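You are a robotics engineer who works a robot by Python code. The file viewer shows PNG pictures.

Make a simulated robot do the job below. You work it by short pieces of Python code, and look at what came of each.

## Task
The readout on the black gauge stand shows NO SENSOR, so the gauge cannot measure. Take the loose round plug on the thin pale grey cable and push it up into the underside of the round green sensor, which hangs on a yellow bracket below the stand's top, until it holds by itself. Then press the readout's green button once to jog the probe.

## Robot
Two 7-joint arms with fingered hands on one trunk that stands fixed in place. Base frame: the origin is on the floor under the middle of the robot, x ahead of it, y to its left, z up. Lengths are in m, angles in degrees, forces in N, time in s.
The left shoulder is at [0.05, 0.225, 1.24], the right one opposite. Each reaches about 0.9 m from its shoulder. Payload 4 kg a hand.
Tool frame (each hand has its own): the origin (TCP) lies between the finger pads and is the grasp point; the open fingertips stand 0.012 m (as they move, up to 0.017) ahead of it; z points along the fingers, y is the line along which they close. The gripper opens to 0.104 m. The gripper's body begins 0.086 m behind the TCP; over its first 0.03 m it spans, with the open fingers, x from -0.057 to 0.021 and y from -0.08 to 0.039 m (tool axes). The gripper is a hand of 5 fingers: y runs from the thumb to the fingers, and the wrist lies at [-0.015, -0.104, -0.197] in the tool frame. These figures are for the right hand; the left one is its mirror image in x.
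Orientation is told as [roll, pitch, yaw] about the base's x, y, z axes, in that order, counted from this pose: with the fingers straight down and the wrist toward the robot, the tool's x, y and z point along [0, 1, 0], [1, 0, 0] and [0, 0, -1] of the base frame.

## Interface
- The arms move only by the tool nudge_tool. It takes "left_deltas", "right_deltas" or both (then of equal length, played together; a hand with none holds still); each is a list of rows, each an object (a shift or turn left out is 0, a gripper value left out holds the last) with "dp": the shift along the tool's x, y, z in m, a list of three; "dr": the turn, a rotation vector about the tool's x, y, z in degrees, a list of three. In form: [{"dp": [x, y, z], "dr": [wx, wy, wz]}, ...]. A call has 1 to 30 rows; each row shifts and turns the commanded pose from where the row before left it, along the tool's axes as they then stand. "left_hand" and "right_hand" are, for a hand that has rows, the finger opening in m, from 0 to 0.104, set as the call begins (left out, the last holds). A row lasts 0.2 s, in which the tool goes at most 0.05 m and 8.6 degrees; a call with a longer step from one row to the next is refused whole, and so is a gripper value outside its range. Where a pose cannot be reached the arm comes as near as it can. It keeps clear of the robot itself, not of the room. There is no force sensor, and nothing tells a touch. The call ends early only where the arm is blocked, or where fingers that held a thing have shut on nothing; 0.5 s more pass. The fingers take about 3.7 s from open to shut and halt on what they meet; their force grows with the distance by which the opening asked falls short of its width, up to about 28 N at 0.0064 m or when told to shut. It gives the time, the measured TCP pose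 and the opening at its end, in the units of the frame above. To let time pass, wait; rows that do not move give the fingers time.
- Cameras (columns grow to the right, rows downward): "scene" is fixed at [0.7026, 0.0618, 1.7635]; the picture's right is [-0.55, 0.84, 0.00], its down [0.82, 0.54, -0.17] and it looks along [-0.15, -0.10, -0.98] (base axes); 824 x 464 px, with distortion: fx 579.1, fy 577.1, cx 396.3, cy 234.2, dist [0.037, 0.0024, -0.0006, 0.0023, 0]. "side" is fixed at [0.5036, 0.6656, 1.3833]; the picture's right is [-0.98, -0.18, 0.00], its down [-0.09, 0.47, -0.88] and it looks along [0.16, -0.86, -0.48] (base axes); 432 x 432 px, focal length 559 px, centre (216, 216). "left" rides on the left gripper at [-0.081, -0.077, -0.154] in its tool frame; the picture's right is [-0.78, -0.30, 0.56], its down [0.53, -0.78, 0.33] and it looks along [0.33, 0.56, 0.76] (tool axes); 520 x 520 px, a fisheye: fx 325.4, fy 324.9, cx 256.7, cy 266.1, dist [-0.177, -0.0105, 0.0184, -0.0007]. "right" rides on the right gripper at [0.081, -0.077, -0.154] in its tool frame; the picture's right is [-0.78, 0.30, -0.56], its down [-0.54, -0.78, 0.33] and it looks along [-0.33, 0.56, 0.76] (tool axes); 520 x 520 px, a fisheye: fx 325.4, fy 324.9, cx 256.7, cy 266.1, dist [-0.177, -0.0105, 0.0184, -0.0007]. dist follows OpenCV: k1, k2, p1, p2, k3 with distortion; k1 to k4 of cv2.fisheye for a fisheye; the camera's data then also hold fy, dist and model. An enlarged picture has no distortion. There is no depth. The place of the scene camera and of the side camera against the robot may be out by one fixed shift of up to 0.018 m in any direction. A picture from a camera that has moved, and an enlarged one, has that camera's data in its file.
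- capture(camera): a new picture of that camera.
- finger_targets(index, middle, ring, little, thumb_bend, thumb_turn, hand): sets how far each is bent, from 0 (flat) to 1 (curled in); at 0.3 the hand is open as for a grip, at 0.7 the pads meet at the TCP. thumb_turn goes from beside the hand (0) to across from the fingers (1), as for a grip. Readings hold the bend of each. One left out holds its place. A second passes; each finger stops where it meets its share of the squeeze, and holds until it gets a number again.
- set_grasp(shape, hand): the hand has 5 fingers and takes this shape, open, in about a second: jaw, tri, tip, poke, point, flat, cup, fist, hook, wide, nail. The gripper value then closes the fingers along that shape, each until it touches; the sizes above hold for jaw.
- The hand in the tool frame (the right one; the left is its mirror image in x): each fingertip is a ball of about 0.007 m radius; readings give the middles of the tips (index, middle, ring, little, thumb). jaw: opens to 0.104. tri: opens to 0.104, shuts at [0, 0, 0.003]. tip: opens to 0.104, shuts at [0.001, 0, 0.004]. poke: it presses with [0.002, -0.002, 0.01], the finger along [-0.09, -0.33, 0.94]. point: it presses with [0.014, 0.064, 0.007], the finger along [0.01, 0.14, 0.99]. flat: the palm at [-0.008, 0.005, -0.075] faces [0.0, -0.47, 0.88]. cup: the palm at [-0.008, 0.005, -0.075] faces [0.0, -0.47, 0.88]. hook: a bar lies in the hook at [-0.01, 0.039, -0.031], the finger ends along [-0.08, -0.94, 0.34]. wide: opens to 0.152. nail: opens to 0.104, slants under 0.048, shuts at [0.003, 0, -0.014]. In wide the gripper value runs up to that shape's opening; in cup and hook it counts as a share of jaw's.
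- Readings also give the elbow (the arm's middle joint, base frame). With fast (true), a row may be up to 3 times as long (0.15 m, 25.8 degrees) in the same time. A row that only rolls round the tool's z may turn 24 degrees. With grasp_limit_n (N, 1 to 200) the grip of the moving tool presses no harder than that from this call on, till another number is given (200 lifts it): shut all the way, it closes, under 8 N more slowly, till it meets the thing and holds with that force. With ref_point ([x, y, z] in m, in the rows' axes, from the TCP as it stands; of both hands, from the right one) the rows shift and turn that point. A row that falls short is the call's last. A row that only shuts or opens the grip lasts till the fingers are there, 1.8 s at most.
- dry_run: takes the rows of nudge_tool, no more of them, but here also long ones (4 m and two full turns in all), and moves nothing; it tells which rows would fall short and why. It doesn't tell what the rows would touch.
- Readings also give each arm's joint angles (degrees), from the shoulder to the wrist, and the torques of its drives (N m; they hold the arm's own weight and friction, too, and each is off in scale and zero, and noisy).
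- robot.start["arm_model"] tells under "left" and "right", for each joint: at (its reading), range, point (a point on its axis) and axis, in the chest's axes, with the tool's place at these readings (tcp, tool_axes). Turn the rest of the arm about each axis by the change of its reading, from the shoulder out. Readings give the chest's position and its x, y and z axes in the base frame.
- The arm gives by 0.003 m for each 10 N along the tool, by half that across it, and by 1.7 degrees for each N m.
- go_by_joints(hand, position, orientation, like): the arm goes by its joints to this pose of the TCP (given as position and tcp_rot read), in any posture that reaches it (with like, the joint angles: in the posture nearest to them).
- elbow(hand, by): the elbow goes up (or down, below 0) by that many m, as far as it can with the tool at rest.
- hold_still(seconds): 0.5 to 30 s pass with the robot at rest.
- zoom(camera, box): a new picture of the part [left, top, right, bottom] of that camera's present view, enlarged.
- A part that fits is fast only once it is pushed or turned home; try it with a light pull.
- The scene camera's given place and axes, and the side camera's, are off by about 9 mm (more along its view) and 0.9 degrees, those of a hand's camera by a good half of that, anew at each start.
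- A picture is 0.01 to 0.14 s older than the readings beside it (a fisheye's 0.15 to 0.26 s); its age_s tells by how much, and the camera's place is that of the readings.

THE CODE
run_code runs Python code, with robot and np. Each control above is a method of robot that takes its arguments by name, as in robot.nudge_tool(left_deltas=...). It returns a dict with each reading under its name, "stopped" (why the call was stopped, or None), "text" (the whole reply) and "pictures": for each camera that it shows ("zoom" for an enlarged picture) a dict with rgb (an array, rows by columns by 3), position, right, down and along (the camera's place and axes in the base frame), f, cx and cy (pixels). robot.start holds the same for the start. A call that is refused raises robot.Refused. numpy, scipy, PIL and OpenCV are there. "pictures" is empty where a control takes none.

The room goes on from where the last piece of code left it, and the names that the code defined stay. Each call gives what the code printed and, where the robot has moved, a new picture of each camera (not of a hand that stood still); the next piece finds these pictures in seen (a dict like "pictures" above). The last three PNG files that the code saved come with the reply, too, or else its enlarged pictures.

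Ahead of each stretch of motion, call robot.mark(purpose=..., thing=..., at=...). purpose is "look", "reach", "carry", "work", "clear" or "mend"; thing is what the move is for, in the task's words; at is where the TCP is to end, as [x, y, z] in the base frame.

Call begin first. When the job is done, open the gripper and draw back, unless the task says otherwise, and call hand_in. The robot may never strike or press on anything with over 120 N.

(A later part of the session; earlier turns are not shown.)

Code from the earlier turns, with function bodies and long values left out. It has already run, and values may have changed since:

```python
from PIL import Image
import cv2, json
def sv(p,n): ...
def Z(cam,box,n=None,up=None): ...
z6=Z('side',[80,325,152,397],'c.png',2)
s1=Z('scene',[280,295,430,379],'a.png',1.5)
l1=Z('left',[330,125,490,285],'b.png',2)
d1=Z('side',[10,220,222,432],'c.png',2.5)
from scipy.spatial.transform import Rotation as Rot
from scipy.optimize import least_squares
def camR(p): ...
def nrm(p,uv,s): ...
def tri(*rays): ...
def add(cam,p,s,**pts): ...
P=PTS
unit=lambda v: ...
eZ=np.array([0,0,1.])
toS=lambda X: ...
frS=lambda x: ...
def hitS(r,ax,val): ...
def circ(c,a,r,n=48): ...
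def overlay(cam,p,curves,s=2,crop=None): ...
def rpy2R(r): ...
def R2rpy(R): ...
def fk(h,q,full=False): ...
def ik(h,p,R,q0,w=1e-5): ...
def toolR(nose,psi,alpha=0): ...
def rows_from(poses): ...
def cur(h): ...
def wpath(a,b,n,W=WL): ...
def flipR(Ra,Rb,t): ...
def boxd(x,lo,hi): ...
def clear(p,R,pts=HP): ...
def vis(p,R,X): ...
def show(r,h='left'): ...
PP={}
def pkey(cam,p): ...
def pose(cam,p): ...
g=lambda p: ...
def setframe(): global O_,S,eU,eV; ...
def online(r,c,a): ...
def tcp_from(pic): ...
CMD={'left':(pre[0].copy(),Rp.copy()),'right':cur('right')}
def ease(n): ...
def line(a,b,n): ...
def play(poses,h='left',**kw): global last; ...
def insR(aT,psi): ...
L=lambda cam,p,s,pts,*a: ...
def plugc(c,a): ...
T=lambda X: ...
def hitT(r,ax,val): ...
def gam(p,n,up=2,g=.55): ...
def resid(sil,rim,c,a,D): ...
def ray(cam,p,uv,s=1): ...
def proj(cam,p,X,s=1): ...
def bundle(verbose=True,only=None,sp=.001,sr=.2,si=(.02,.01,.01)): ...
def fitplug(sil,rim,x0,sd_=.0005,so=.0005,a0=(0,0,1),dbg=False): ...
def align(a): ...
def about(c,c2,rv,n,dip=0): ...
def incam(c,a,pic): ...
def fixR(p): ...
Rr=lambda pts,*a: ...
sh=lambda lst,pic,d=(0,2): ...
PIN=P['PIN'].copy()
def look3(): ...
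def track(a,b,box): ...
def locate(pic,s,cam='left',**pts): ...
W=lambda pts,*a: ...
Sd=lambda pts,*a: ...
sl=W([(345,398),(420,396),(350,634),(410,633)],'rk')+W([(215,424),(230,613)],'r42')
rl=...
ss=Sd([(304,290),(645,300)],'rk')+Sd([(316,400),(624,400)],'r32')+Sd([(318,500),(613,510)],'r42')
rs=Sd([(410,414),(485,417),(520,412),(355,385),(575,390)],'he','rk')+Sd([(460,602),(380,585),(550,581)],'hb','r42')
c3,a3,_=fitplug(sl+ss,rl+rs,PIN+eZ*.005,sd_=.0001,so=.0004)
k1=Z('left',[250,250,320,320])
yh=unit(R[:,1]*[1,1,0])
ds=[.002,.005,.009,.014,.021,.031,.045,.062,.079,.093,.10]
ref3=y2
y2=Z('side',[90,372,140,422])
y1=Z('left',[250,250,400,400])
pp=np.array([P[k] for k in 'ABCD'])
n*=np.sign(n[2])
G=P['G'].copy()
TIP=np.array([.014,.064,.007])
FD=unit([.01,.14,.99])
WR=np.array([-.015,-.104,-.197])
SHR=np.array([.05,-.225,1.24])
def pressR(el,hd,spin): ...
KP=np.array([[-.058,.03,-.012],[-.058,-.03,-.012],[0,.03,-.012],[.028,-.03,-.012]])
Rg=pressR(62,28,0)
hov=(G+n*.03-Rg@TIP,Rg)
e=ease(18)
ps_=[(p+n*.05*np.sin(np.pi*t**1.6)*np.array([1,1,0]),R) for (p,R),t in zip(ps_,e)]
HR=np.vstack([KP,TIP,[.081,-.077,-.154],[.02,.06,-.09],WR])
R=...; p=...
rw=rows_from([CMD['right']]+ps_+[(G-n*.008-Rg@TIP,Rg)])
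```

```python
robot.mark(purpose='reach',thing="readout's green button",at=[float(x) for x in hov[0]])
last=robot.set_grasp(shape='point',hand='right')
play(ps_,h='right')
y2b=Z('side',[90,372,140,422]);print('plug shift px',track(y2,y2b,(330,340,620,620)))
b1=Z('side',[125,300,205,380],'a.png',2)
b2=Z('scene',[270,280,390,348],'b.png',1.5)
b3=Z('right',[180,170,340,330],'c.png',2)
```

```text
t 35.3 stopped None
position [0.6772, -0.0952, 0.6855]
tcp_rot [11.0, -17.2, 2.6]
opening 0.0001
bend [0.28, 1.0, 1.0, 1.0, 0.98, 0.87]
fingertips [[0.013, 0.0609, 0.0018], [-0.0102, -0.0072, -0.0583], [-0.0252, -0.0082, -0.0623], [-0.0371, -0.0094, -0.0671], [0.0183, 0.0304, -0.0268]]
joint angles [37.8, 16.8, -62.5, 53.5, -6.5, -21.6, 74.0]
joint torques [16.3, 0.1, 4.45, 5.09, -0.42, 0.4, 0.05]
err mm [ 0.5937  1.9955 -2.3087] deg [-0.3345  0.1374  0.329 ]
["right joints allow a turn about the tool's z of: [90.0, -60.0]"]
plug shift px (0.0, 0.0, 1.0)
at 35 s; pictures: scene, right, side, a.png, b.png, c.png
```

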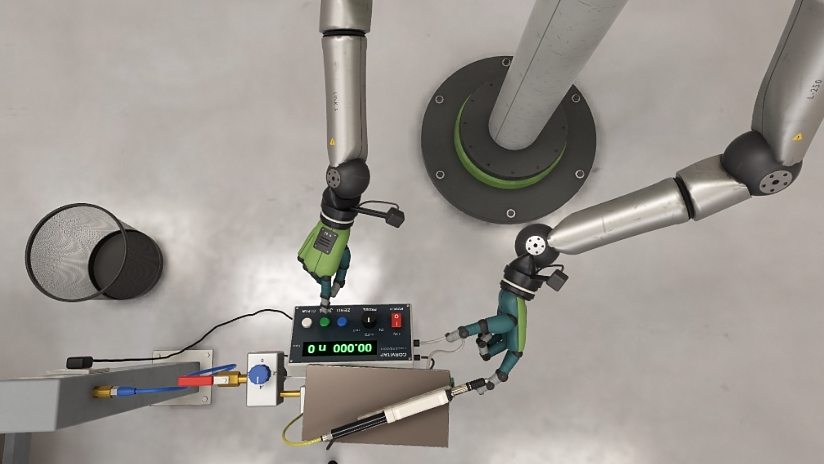

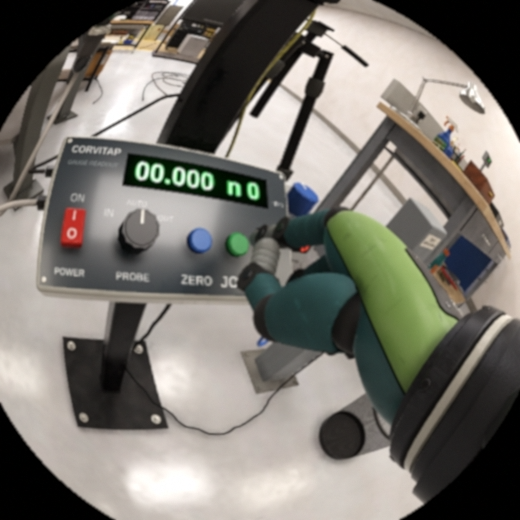

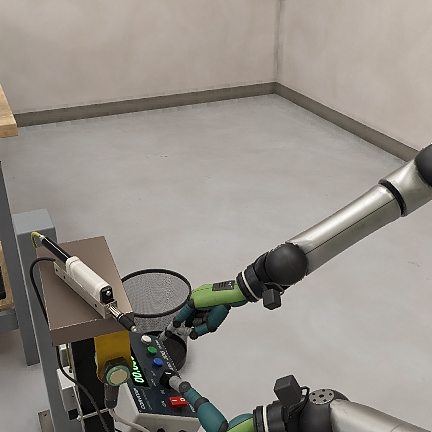

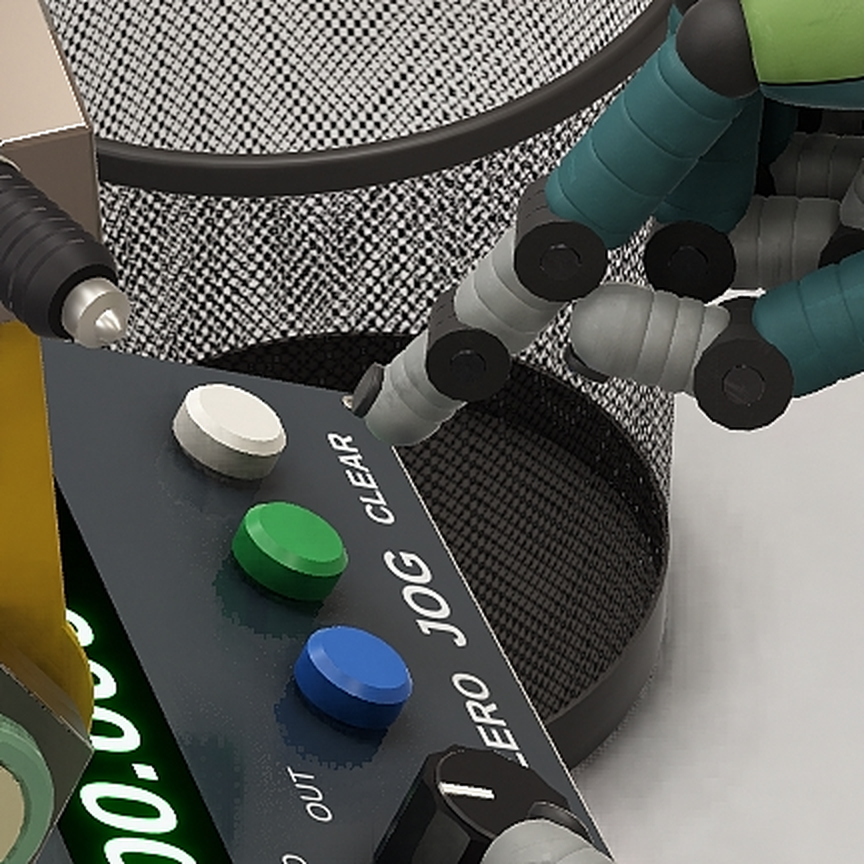

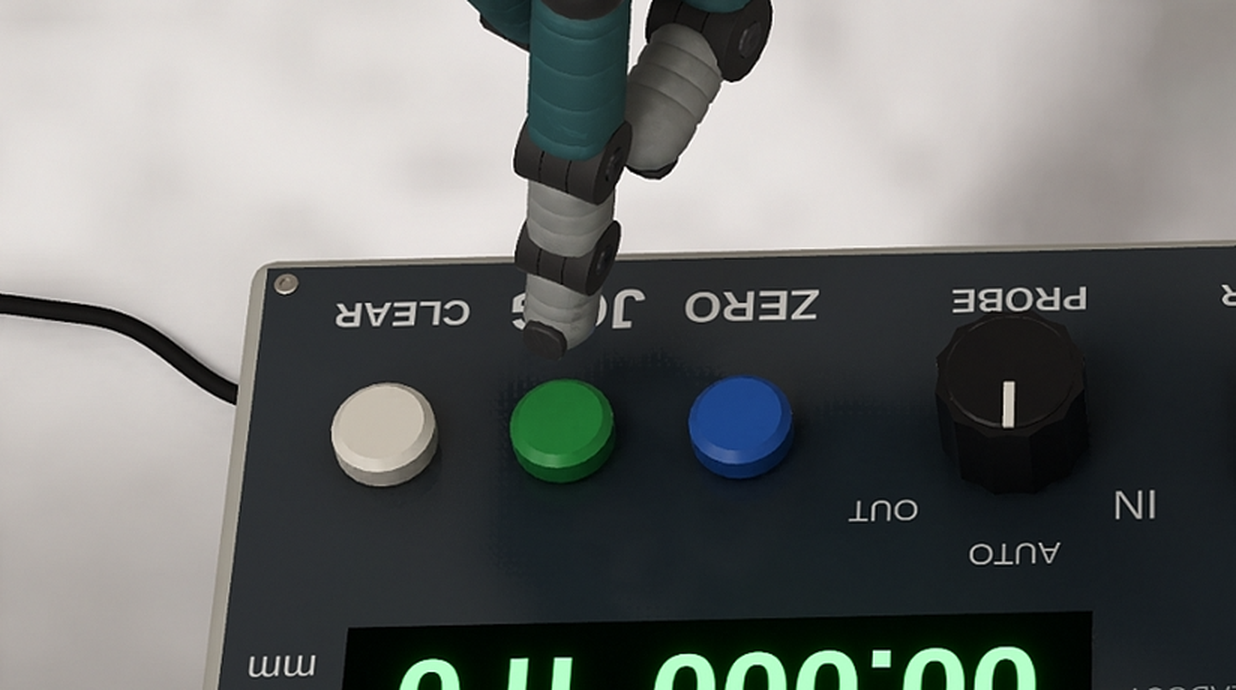

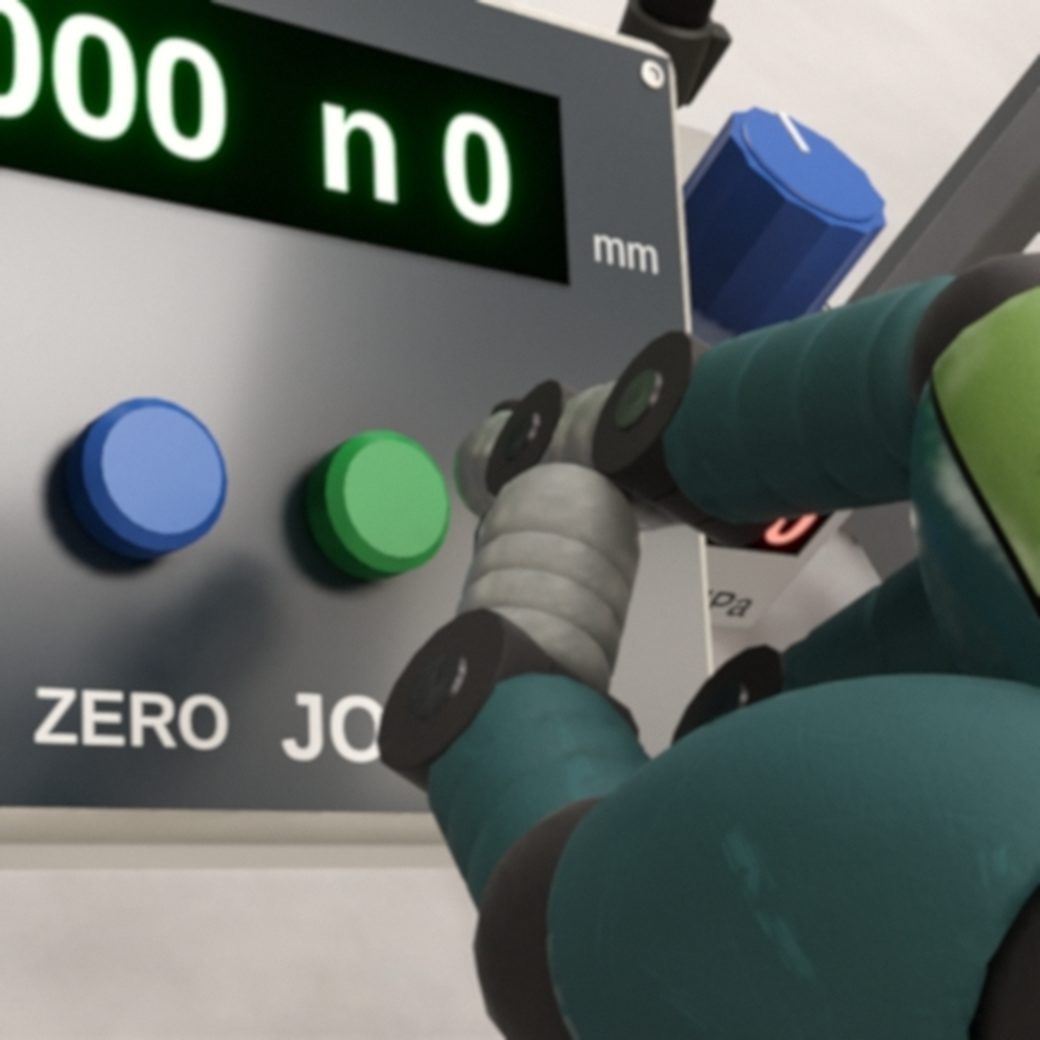

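```python
tp=tri(ray('side',b1,(402,408),2),ray('scene',b2,(558,319),1.5));Gv=tri(ray('side',b1,(295,535),2),ray('scene',b2,(562,419),1.5))
pT,RT=cur('right');print(tp,pT+RT@last['right_fingertips'][0],Gv,G)
dv=Gv[0]+n*.007-tp[0];gap=-dv@n;lat=dv+n*gap;print('gap',gap,'lat',lat)
assert np.linalg.norm(lat)<.007 and .02<gap<.04
p,R=CMD['right']
ds=[.15*gap,.42*gap,.7*gap,.9*gap,gap+.001,gap+.003,gap+.0045]
ps_=[(p-n*d+lat*min(1,d/gap/.7),R) for d in ds]
robot.mark(purpose='work',thing="readout's green button",at=[float(x) for x in ps_[-1][0]])
play(ps_,h='right')
b1=Z('side',[125,300,205,380],'a.png',2)
b2=Z('scene',[280,290,520,424],'b.png',1.5)
b3=Z('right',[180,150,340,310],'c.png',2)
```

```text
(array([ 0.7336, -0.0793,  0.7018]), [0.69, 0.69]) [ 0.7345 -0.0795  0.7042] (array([ 0.7501, -0.0712,  0.6785]), [0.32, 0.32]) [ 0.7506 -0.0713  0.6769]
gap 0.02225255400529567 lat [ 0.0045 -0.0002  0.0021]
t 37.2 stopped None
position [0.693, -0.0908, 0.6642]
tcp_rot [11.0, -17.4, 2.5]
opening 0.0962
bend [0.29, 1.0, 1.0, 1.0, 0.98, 0.87]
fingertips [[0.0137, 0.0618, -0.0003], [-0.0102, -0.0072, -0.0583], [-0.0252, -0.0082, -0.0623], [-0.0371, -0.0094, -0.0671], [0.0183, 0.0304, -0.0268]]
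joint angles [39.2, 10.5, -59.9, 40.9, -10.7, -15.0, 74.8]
joint torques [17.08, -0.23, 3.5, 4.28, -0.36, 0.44, 0.05]
err mm [ 0.9222 -1.0125 -2.4842] deg [-0.3261 -0.0621  0.2284]
["right joints allow a turn about the tool's z of: [70.0, -40.0]"]
at 38 s; pictures: scene, right, side, a.png, b.png, c.png
```

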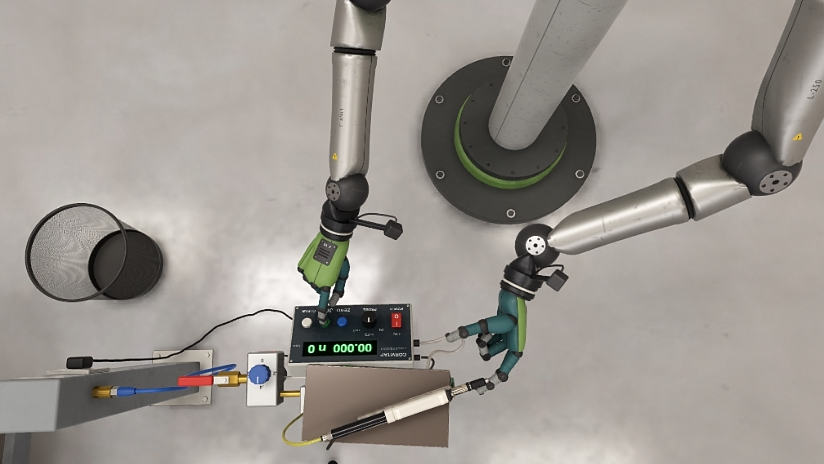

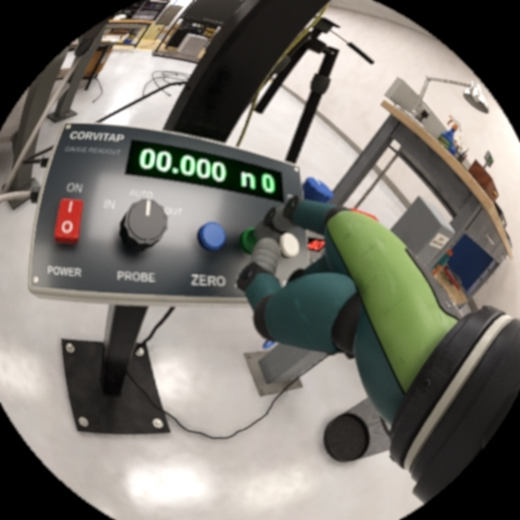

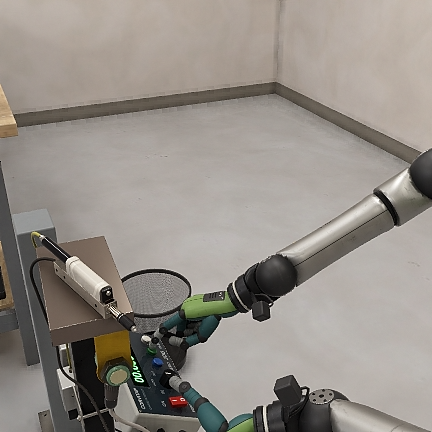

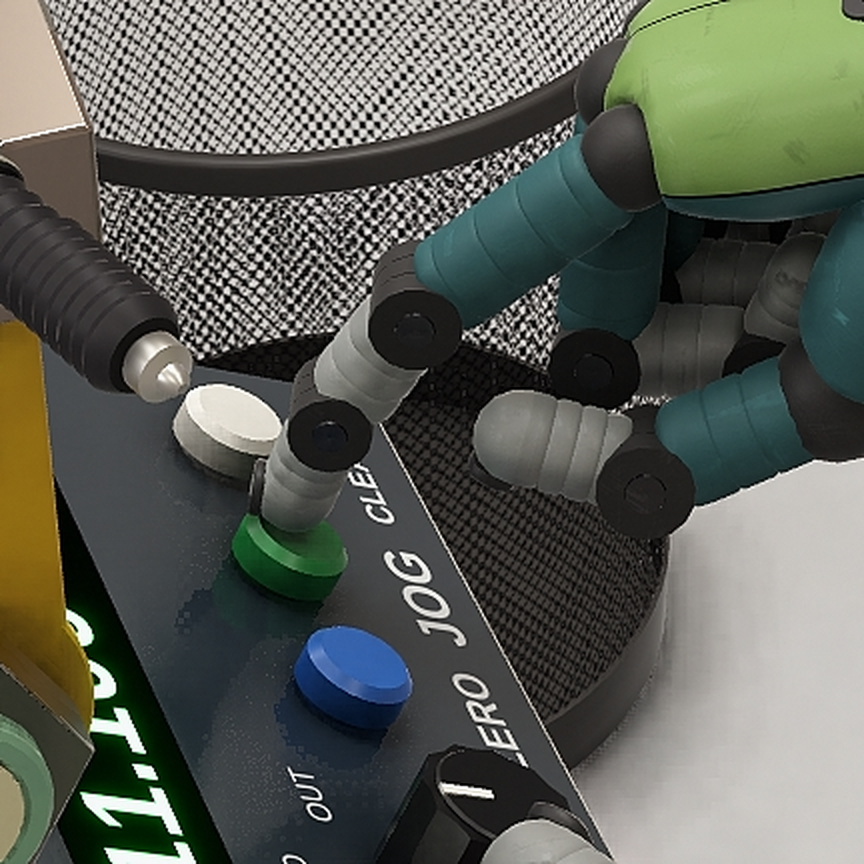

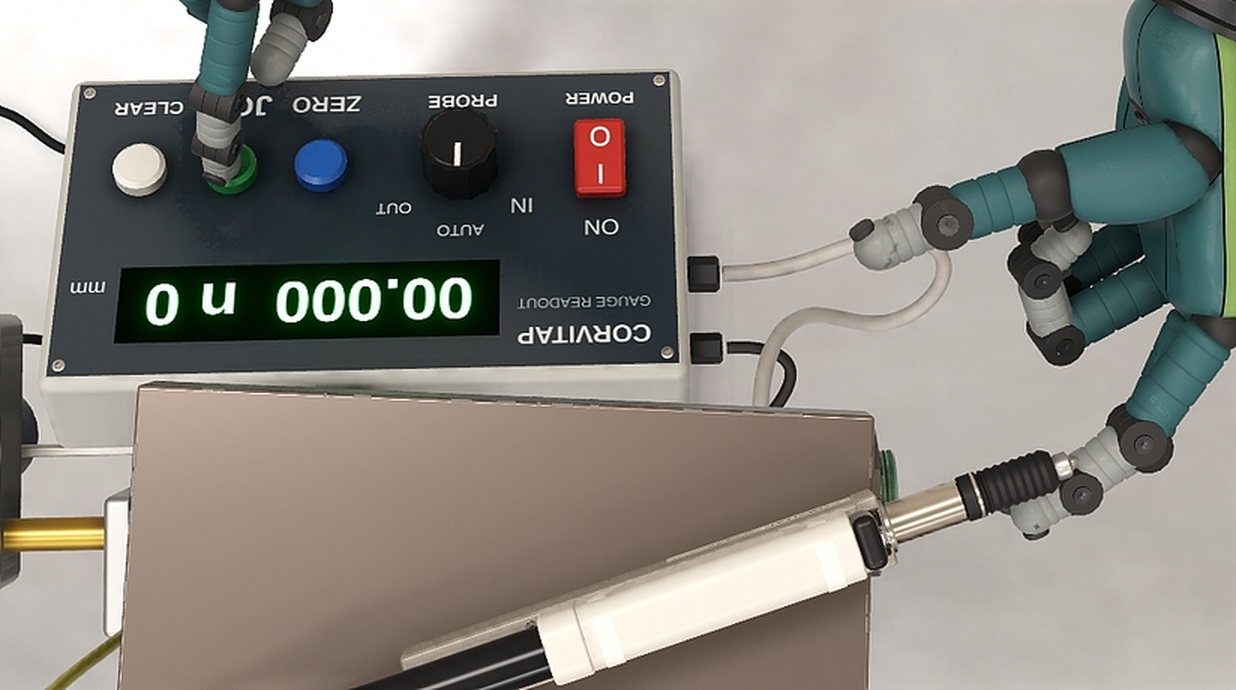

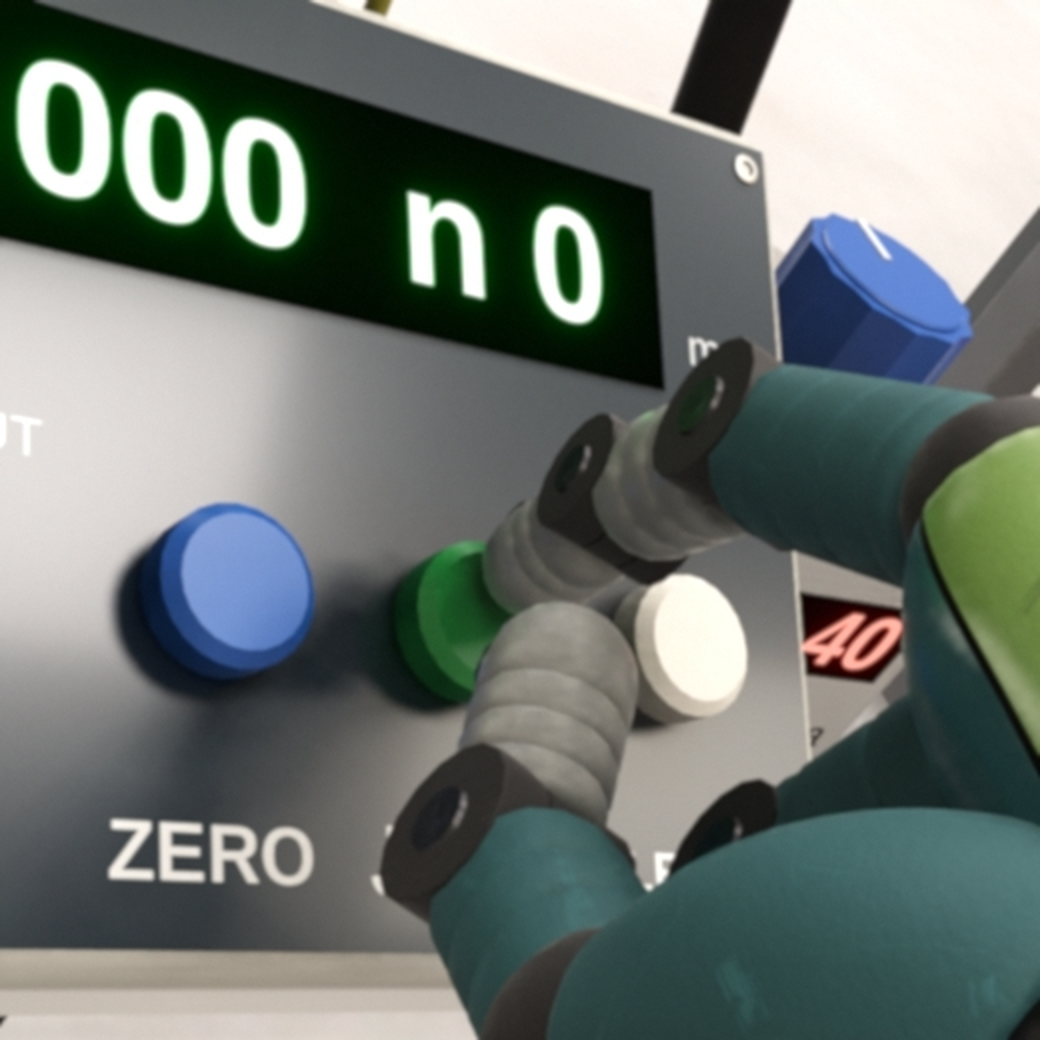

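```python
Image.fromarray(b1['rgb'][270:,:130]).resize((780,972),Image.LANCZOS).save('a.png')
b4=Z('side',[125,300,205,380],'b.png',2)
b5=Z('left',[215,405,305,495],'c.png',2)
print(b1['age_s'],b2['age_s'],b3['age_s'])
print(last['text'])
```

```text
0.021 0.041 0.189
time: 37.2
left_position: [0.6699, 0.1758, 0.7948]
left_tcp_rot: [-89.1, 25.0, 64.9]
left_opening: 0.0906
left_shape: tri
left_bend: [0.36, 0.35, 0.95, 0.96, 0.35, 0.98]
left_fingertips: [[-0.0077, 0.0521, 0.0043], [0.0083, 0.0525, 0.0043], [0.0252, -0.006, -0.0552], [0.0362, -0.0082, -0.0625], [0.0, -0.0527, 0.003]]
left_joint angles: [27.1, 24.7, -59.2, 71.1, 130.7, 46.8, 33.3]
left_joint torques: [13.42, 3.14, 5.09, 5.43, -0.82, 0.32, -0.21]
left_elbow: [0.2061, 0.3562, 0.955]
right_position: [0.693, -0.0908, 0.6642]
right_tcp_rot: [11.0, -17.4, 2.5]
right_opening: 0.0962
right_shape: point
right_bend: [0.29, 1.0, 1.0, 1.0, 0.98, 0.87]
right_fingertips: [[0.0137, 0.0618, -0.0003], [-0.0102, -0.0072, -0.0583], [-0.0252, -0.0082, -0.0623], [-0.0371, -0.0094, -0.0671], [0.0183, 0.0304, -0.0268]]
right_joint angles: [39.2, 10.5, -59.9, 40.9, -10.7, -15.0, 74.8]
right_joint torques: [17.08, -0.23, 3.5, 4.28, -0.36, 0.44, 0.05]
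right_elbow: [0.2782, -0.2724, 0.9766]
right joints allow a turn about the tool's z of: [70.0, -40.0]
chest position: [0.0007, 0.0001, 1.2395]
chest axes: [[1.0, 0.0, 0.0001], [0.0, 1.0, 0.0001], [-0.0001, -0.0001, 1.0]]
at 38 s; pictures: a.png, b.png, c.png
```

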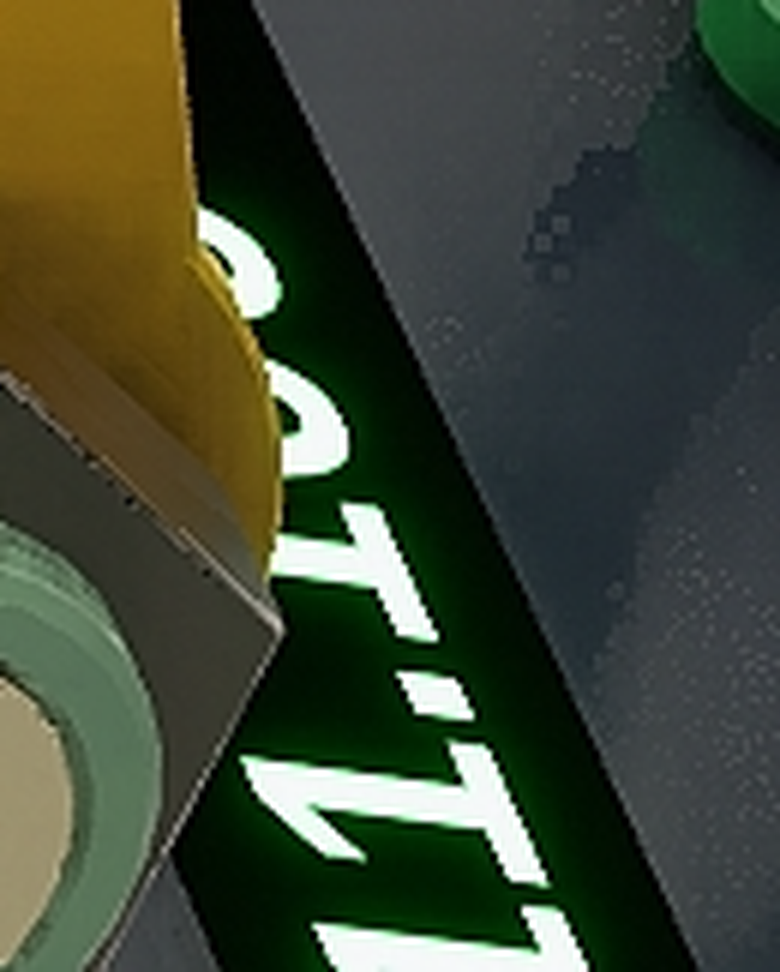

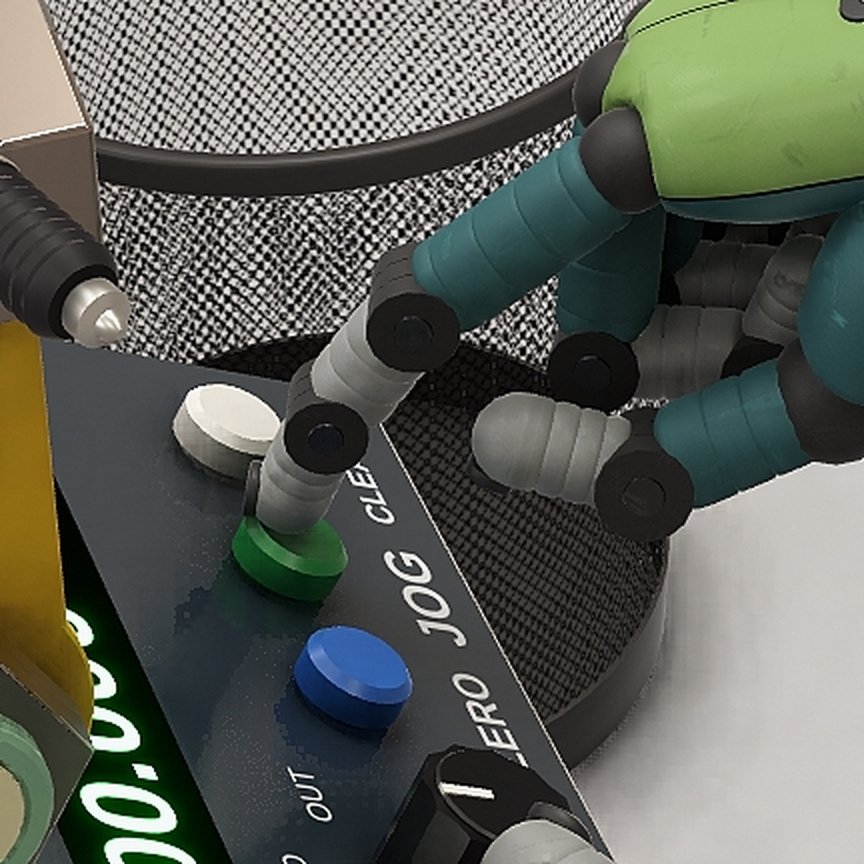

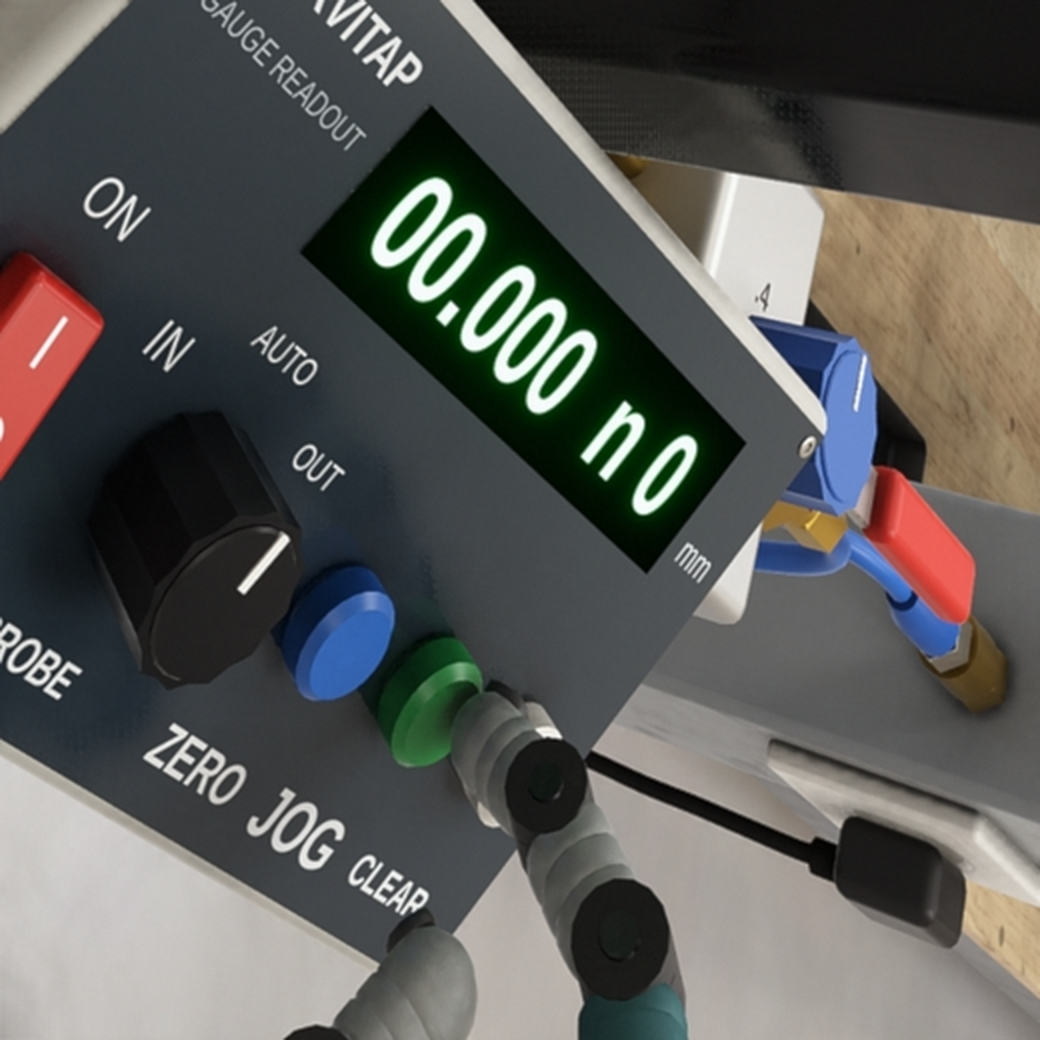

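```python
z6b=Z('side',[80,325,152,397]);s1b=Z('scene',[280,295,430,379])
cr=lambda p,b,s:cv2.resize(p['rgb'][b[1]:b[3],b[0]:b[2]],None,fx=s,fy=s,interpolation=cv2.INTER_CUBIC)
Image.fromarray(np.hstack([cr(z6,(382,120,432,190),12),cr(z6b,(382,120,432,190),12)])).save('a.png')
Image.fromarray(np.hstack([cr(b1,(105,240,185,310),9),cr(b4,(105,240,185,310),9)])).save('b.png')
Image.fromarray(np.hstack([cr(s1,(205,110,290,190),8),cr(s1b,(205,110,290,190),8)])).save('c.png')
print('px per mm',(proj('side',z6,G-n*.001)-proj('side',z6,G))*12,(proj('side',b1,G-n*.001)-proj('side',b1,G))*9,(proj('scene',s1,G-n*.001)-proj('scene',s1,G))*8)
```

```text
px per mm [[-16.865   31.6375]] [[-11.3842  21.3559]] [[ 2.7183 12.306 ]]
at 38 s; pictures: a.png, b.png, c.png
```

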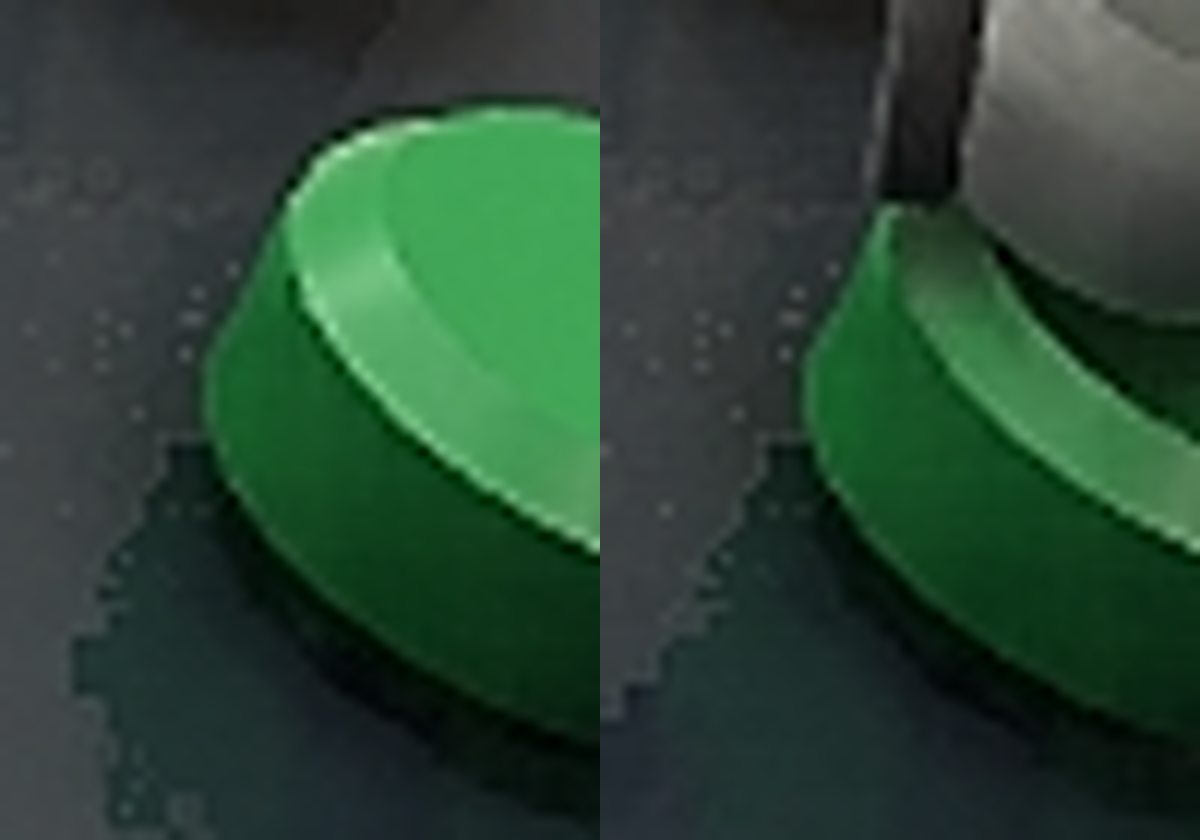

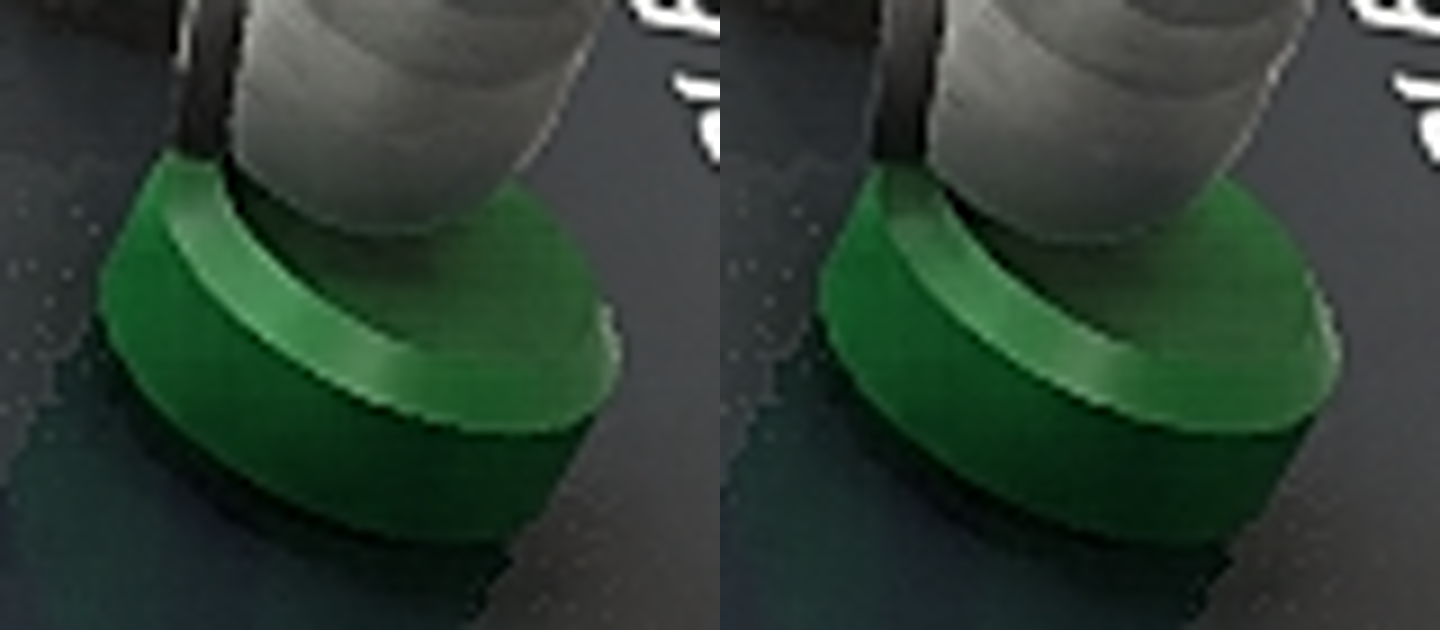

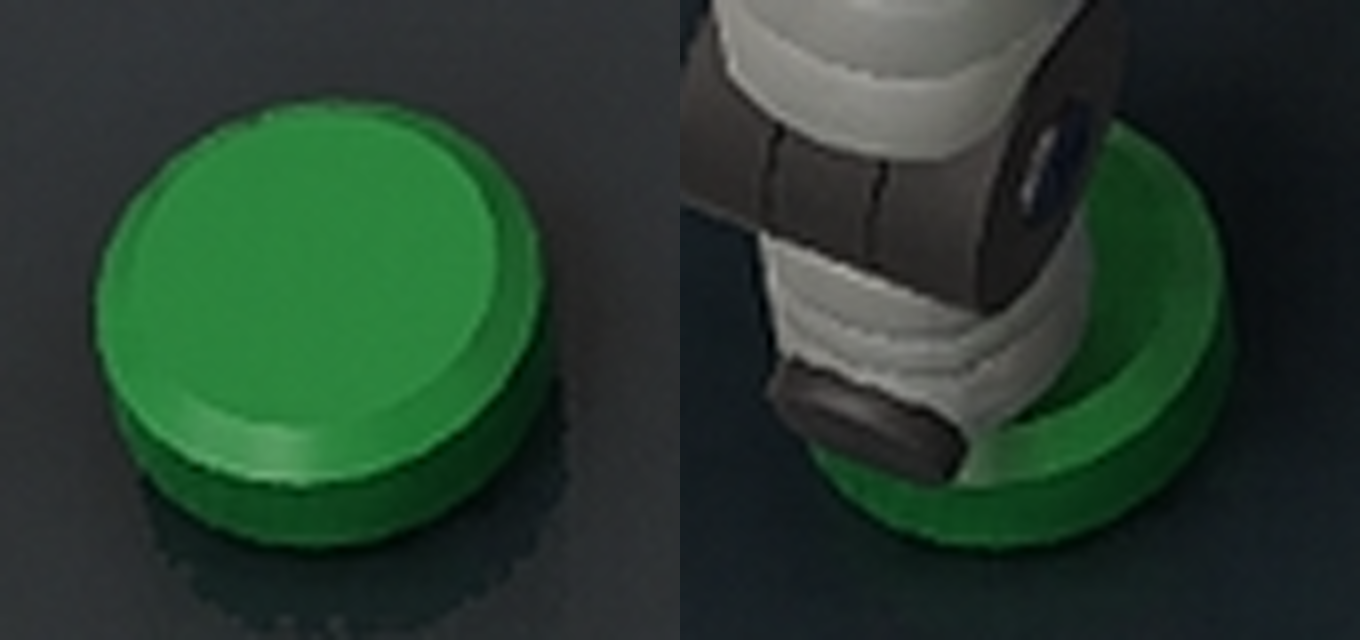

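```python
p,R=CMD['right'];pl_,Rl=CMD['left'];N=10
pr_=[(p+n*.14*t+np.array([-.04,-.03,0])*t*t,R) for t in ease(N)]
pl2=line((pl_,Rl),(pl_+np.array([-.08,.03,0]),Rl),N)
robot.mark(purpose='clear',thing="readout's green button",at=[float(x) for x in pr_[-1][0]])
last=robot.nudge_tool(right_deltas=rows_from([CMD['right']]+pr_),left_deltas=rows_from([CMD['left']]+pl2),left_hand=0.104)
CMD['right'],CMD['left']=pr_[-1],pl2[-1];print(last['time'],last['stopped'])
last=robot.set_grasp(shape='jaw',hand='right');show(last,'right');show(last)
yf=Z('side',[90,372,140,422]);print('plug shift px',track(y2,yf,(330,340,620,620)))
f1=Z('side',[70,290,212,432],'a.png',2)
f2=Z('scene',[230,280,510,438],'b.png',1.5)
f3=Z('left',[305,290,425,410]);gam(f3,'c.png',g=.7)
```

```text
40.1 None
t 41.1 stopped None
position [0.5951, -0.1586, 0.7864]
tcp_rot [11.3, -17.0, 2.1]
opening 0.0964
bend [0.3, 0.36, 0.33, 0.42, 0.32, 0.97]
fingertips [[0.0058, 0.0583, 0.0036], [-0.0112, 0.0509, 0.0038], [-0.0283, 0.0547, 0.0011], [-0.0442, 0.0456, -0.0139], [0.0011, -0.057, 0.0024]]
joint angles [32.9, 40.7, -62.1, 93.6, 2.4, -38.4, 72.8]
joint torques [13.65, 5.09, 6.18, 5.25, -0.65, 0.44, -0.04]
t 41.1 stopped None
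position [0.5897, 0.2069, 0.794]
tcp_rot [-89.1, 25.0, 64.9]
opening 0.0965
bend [0.3, 0.3, 0.95, 0.96, 0.35, 0.97]
fingertips [[-0.0081, 0.0584, 0.0031], [0.0088, 0.0595, 0.0042], [0.0252, -0.006, -0.0552], [0.0362, -0.0082, -0.0625], [-0.0001, -0.0583, 0.0006]]
joint angles [17.7, 34.7, -59.3, 86.7, 128.8, 52.4, 34.8]
joint torques [10.31, 4.71, 5.08, 5.94, -0.84, 0.32, -0.15]
plug shift px (0.0, 0.0, 1.0)
at 43 s; pictures: scene, right, left, side, a.png, b.png, c.png
```

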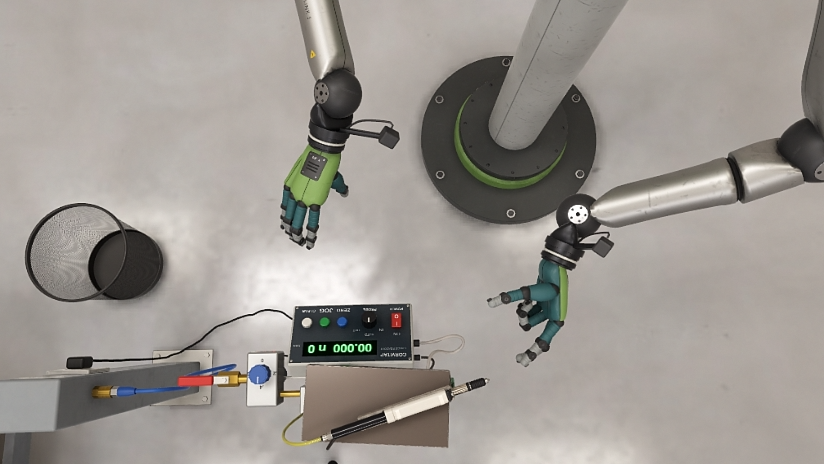

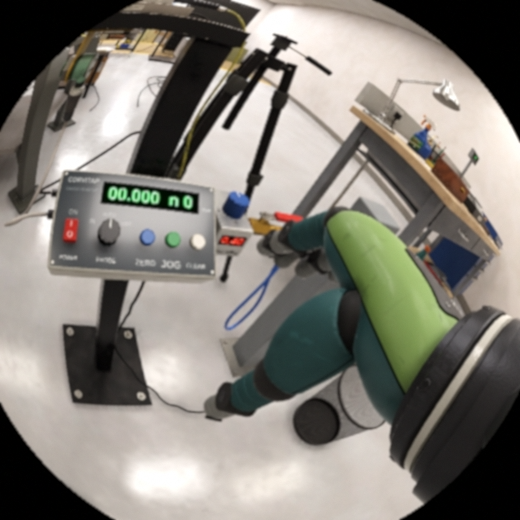

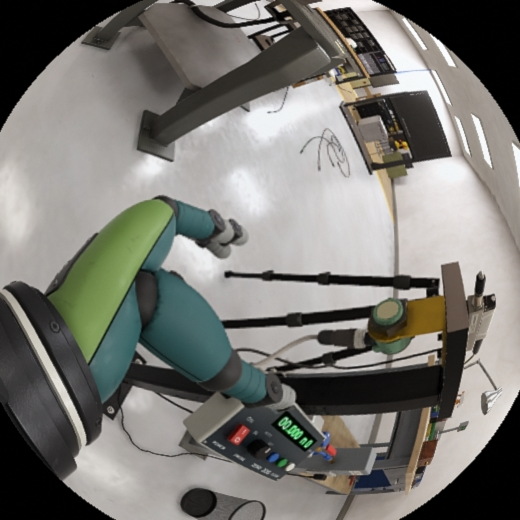

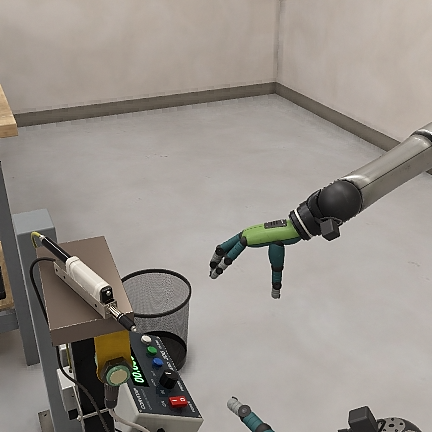

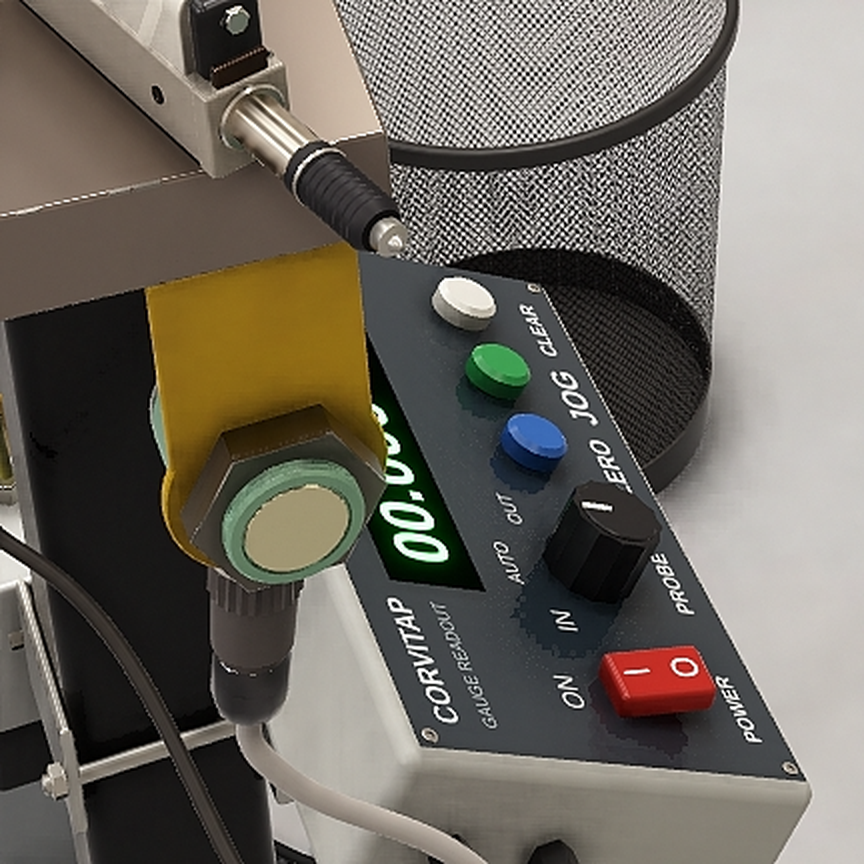

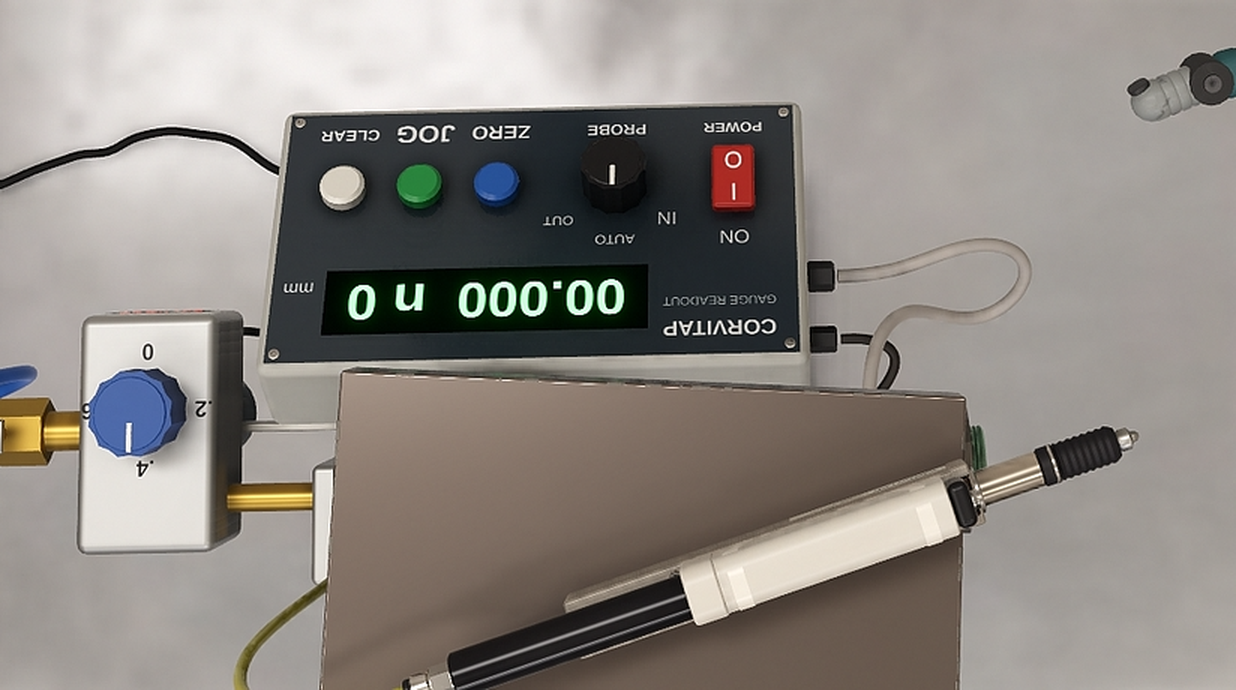

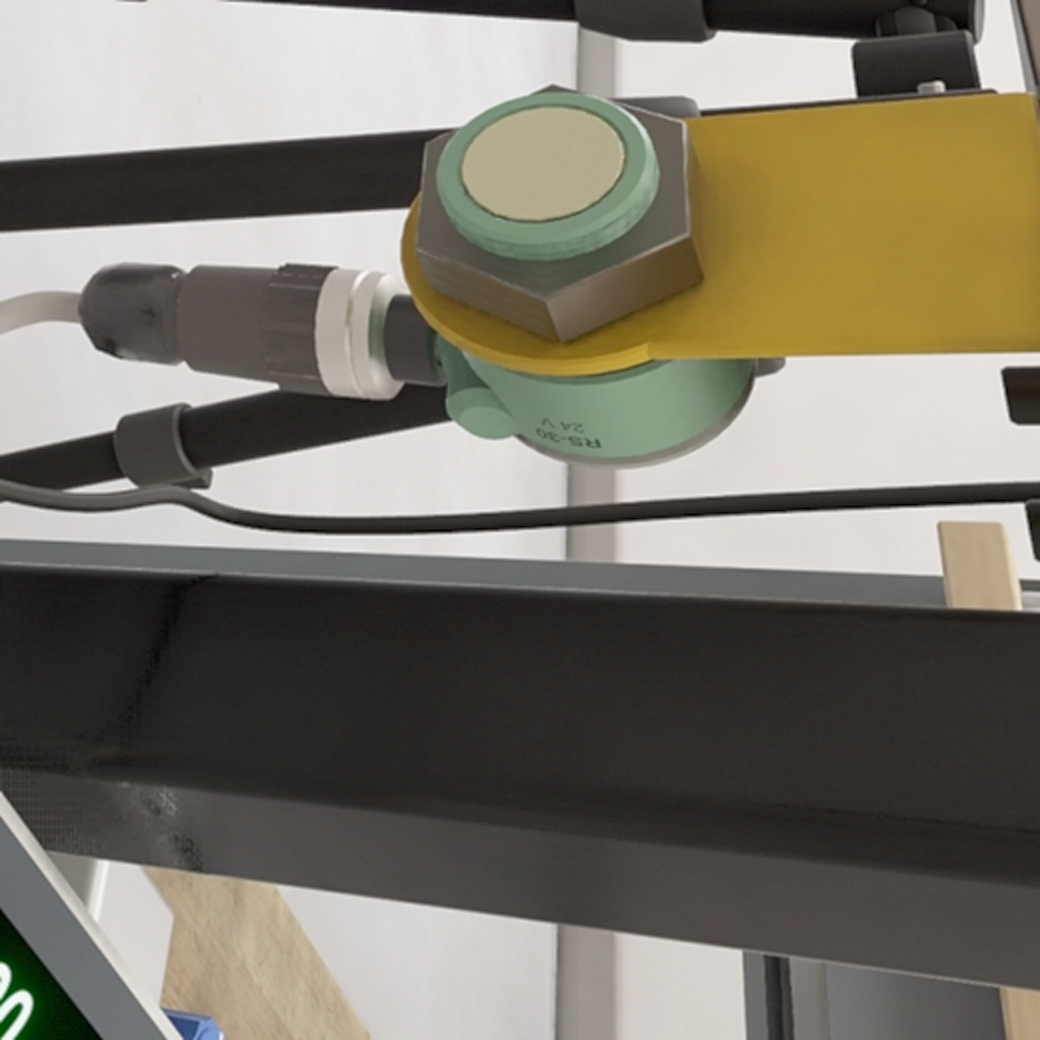

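Request:
hand_in()

```text
Handed in.
```

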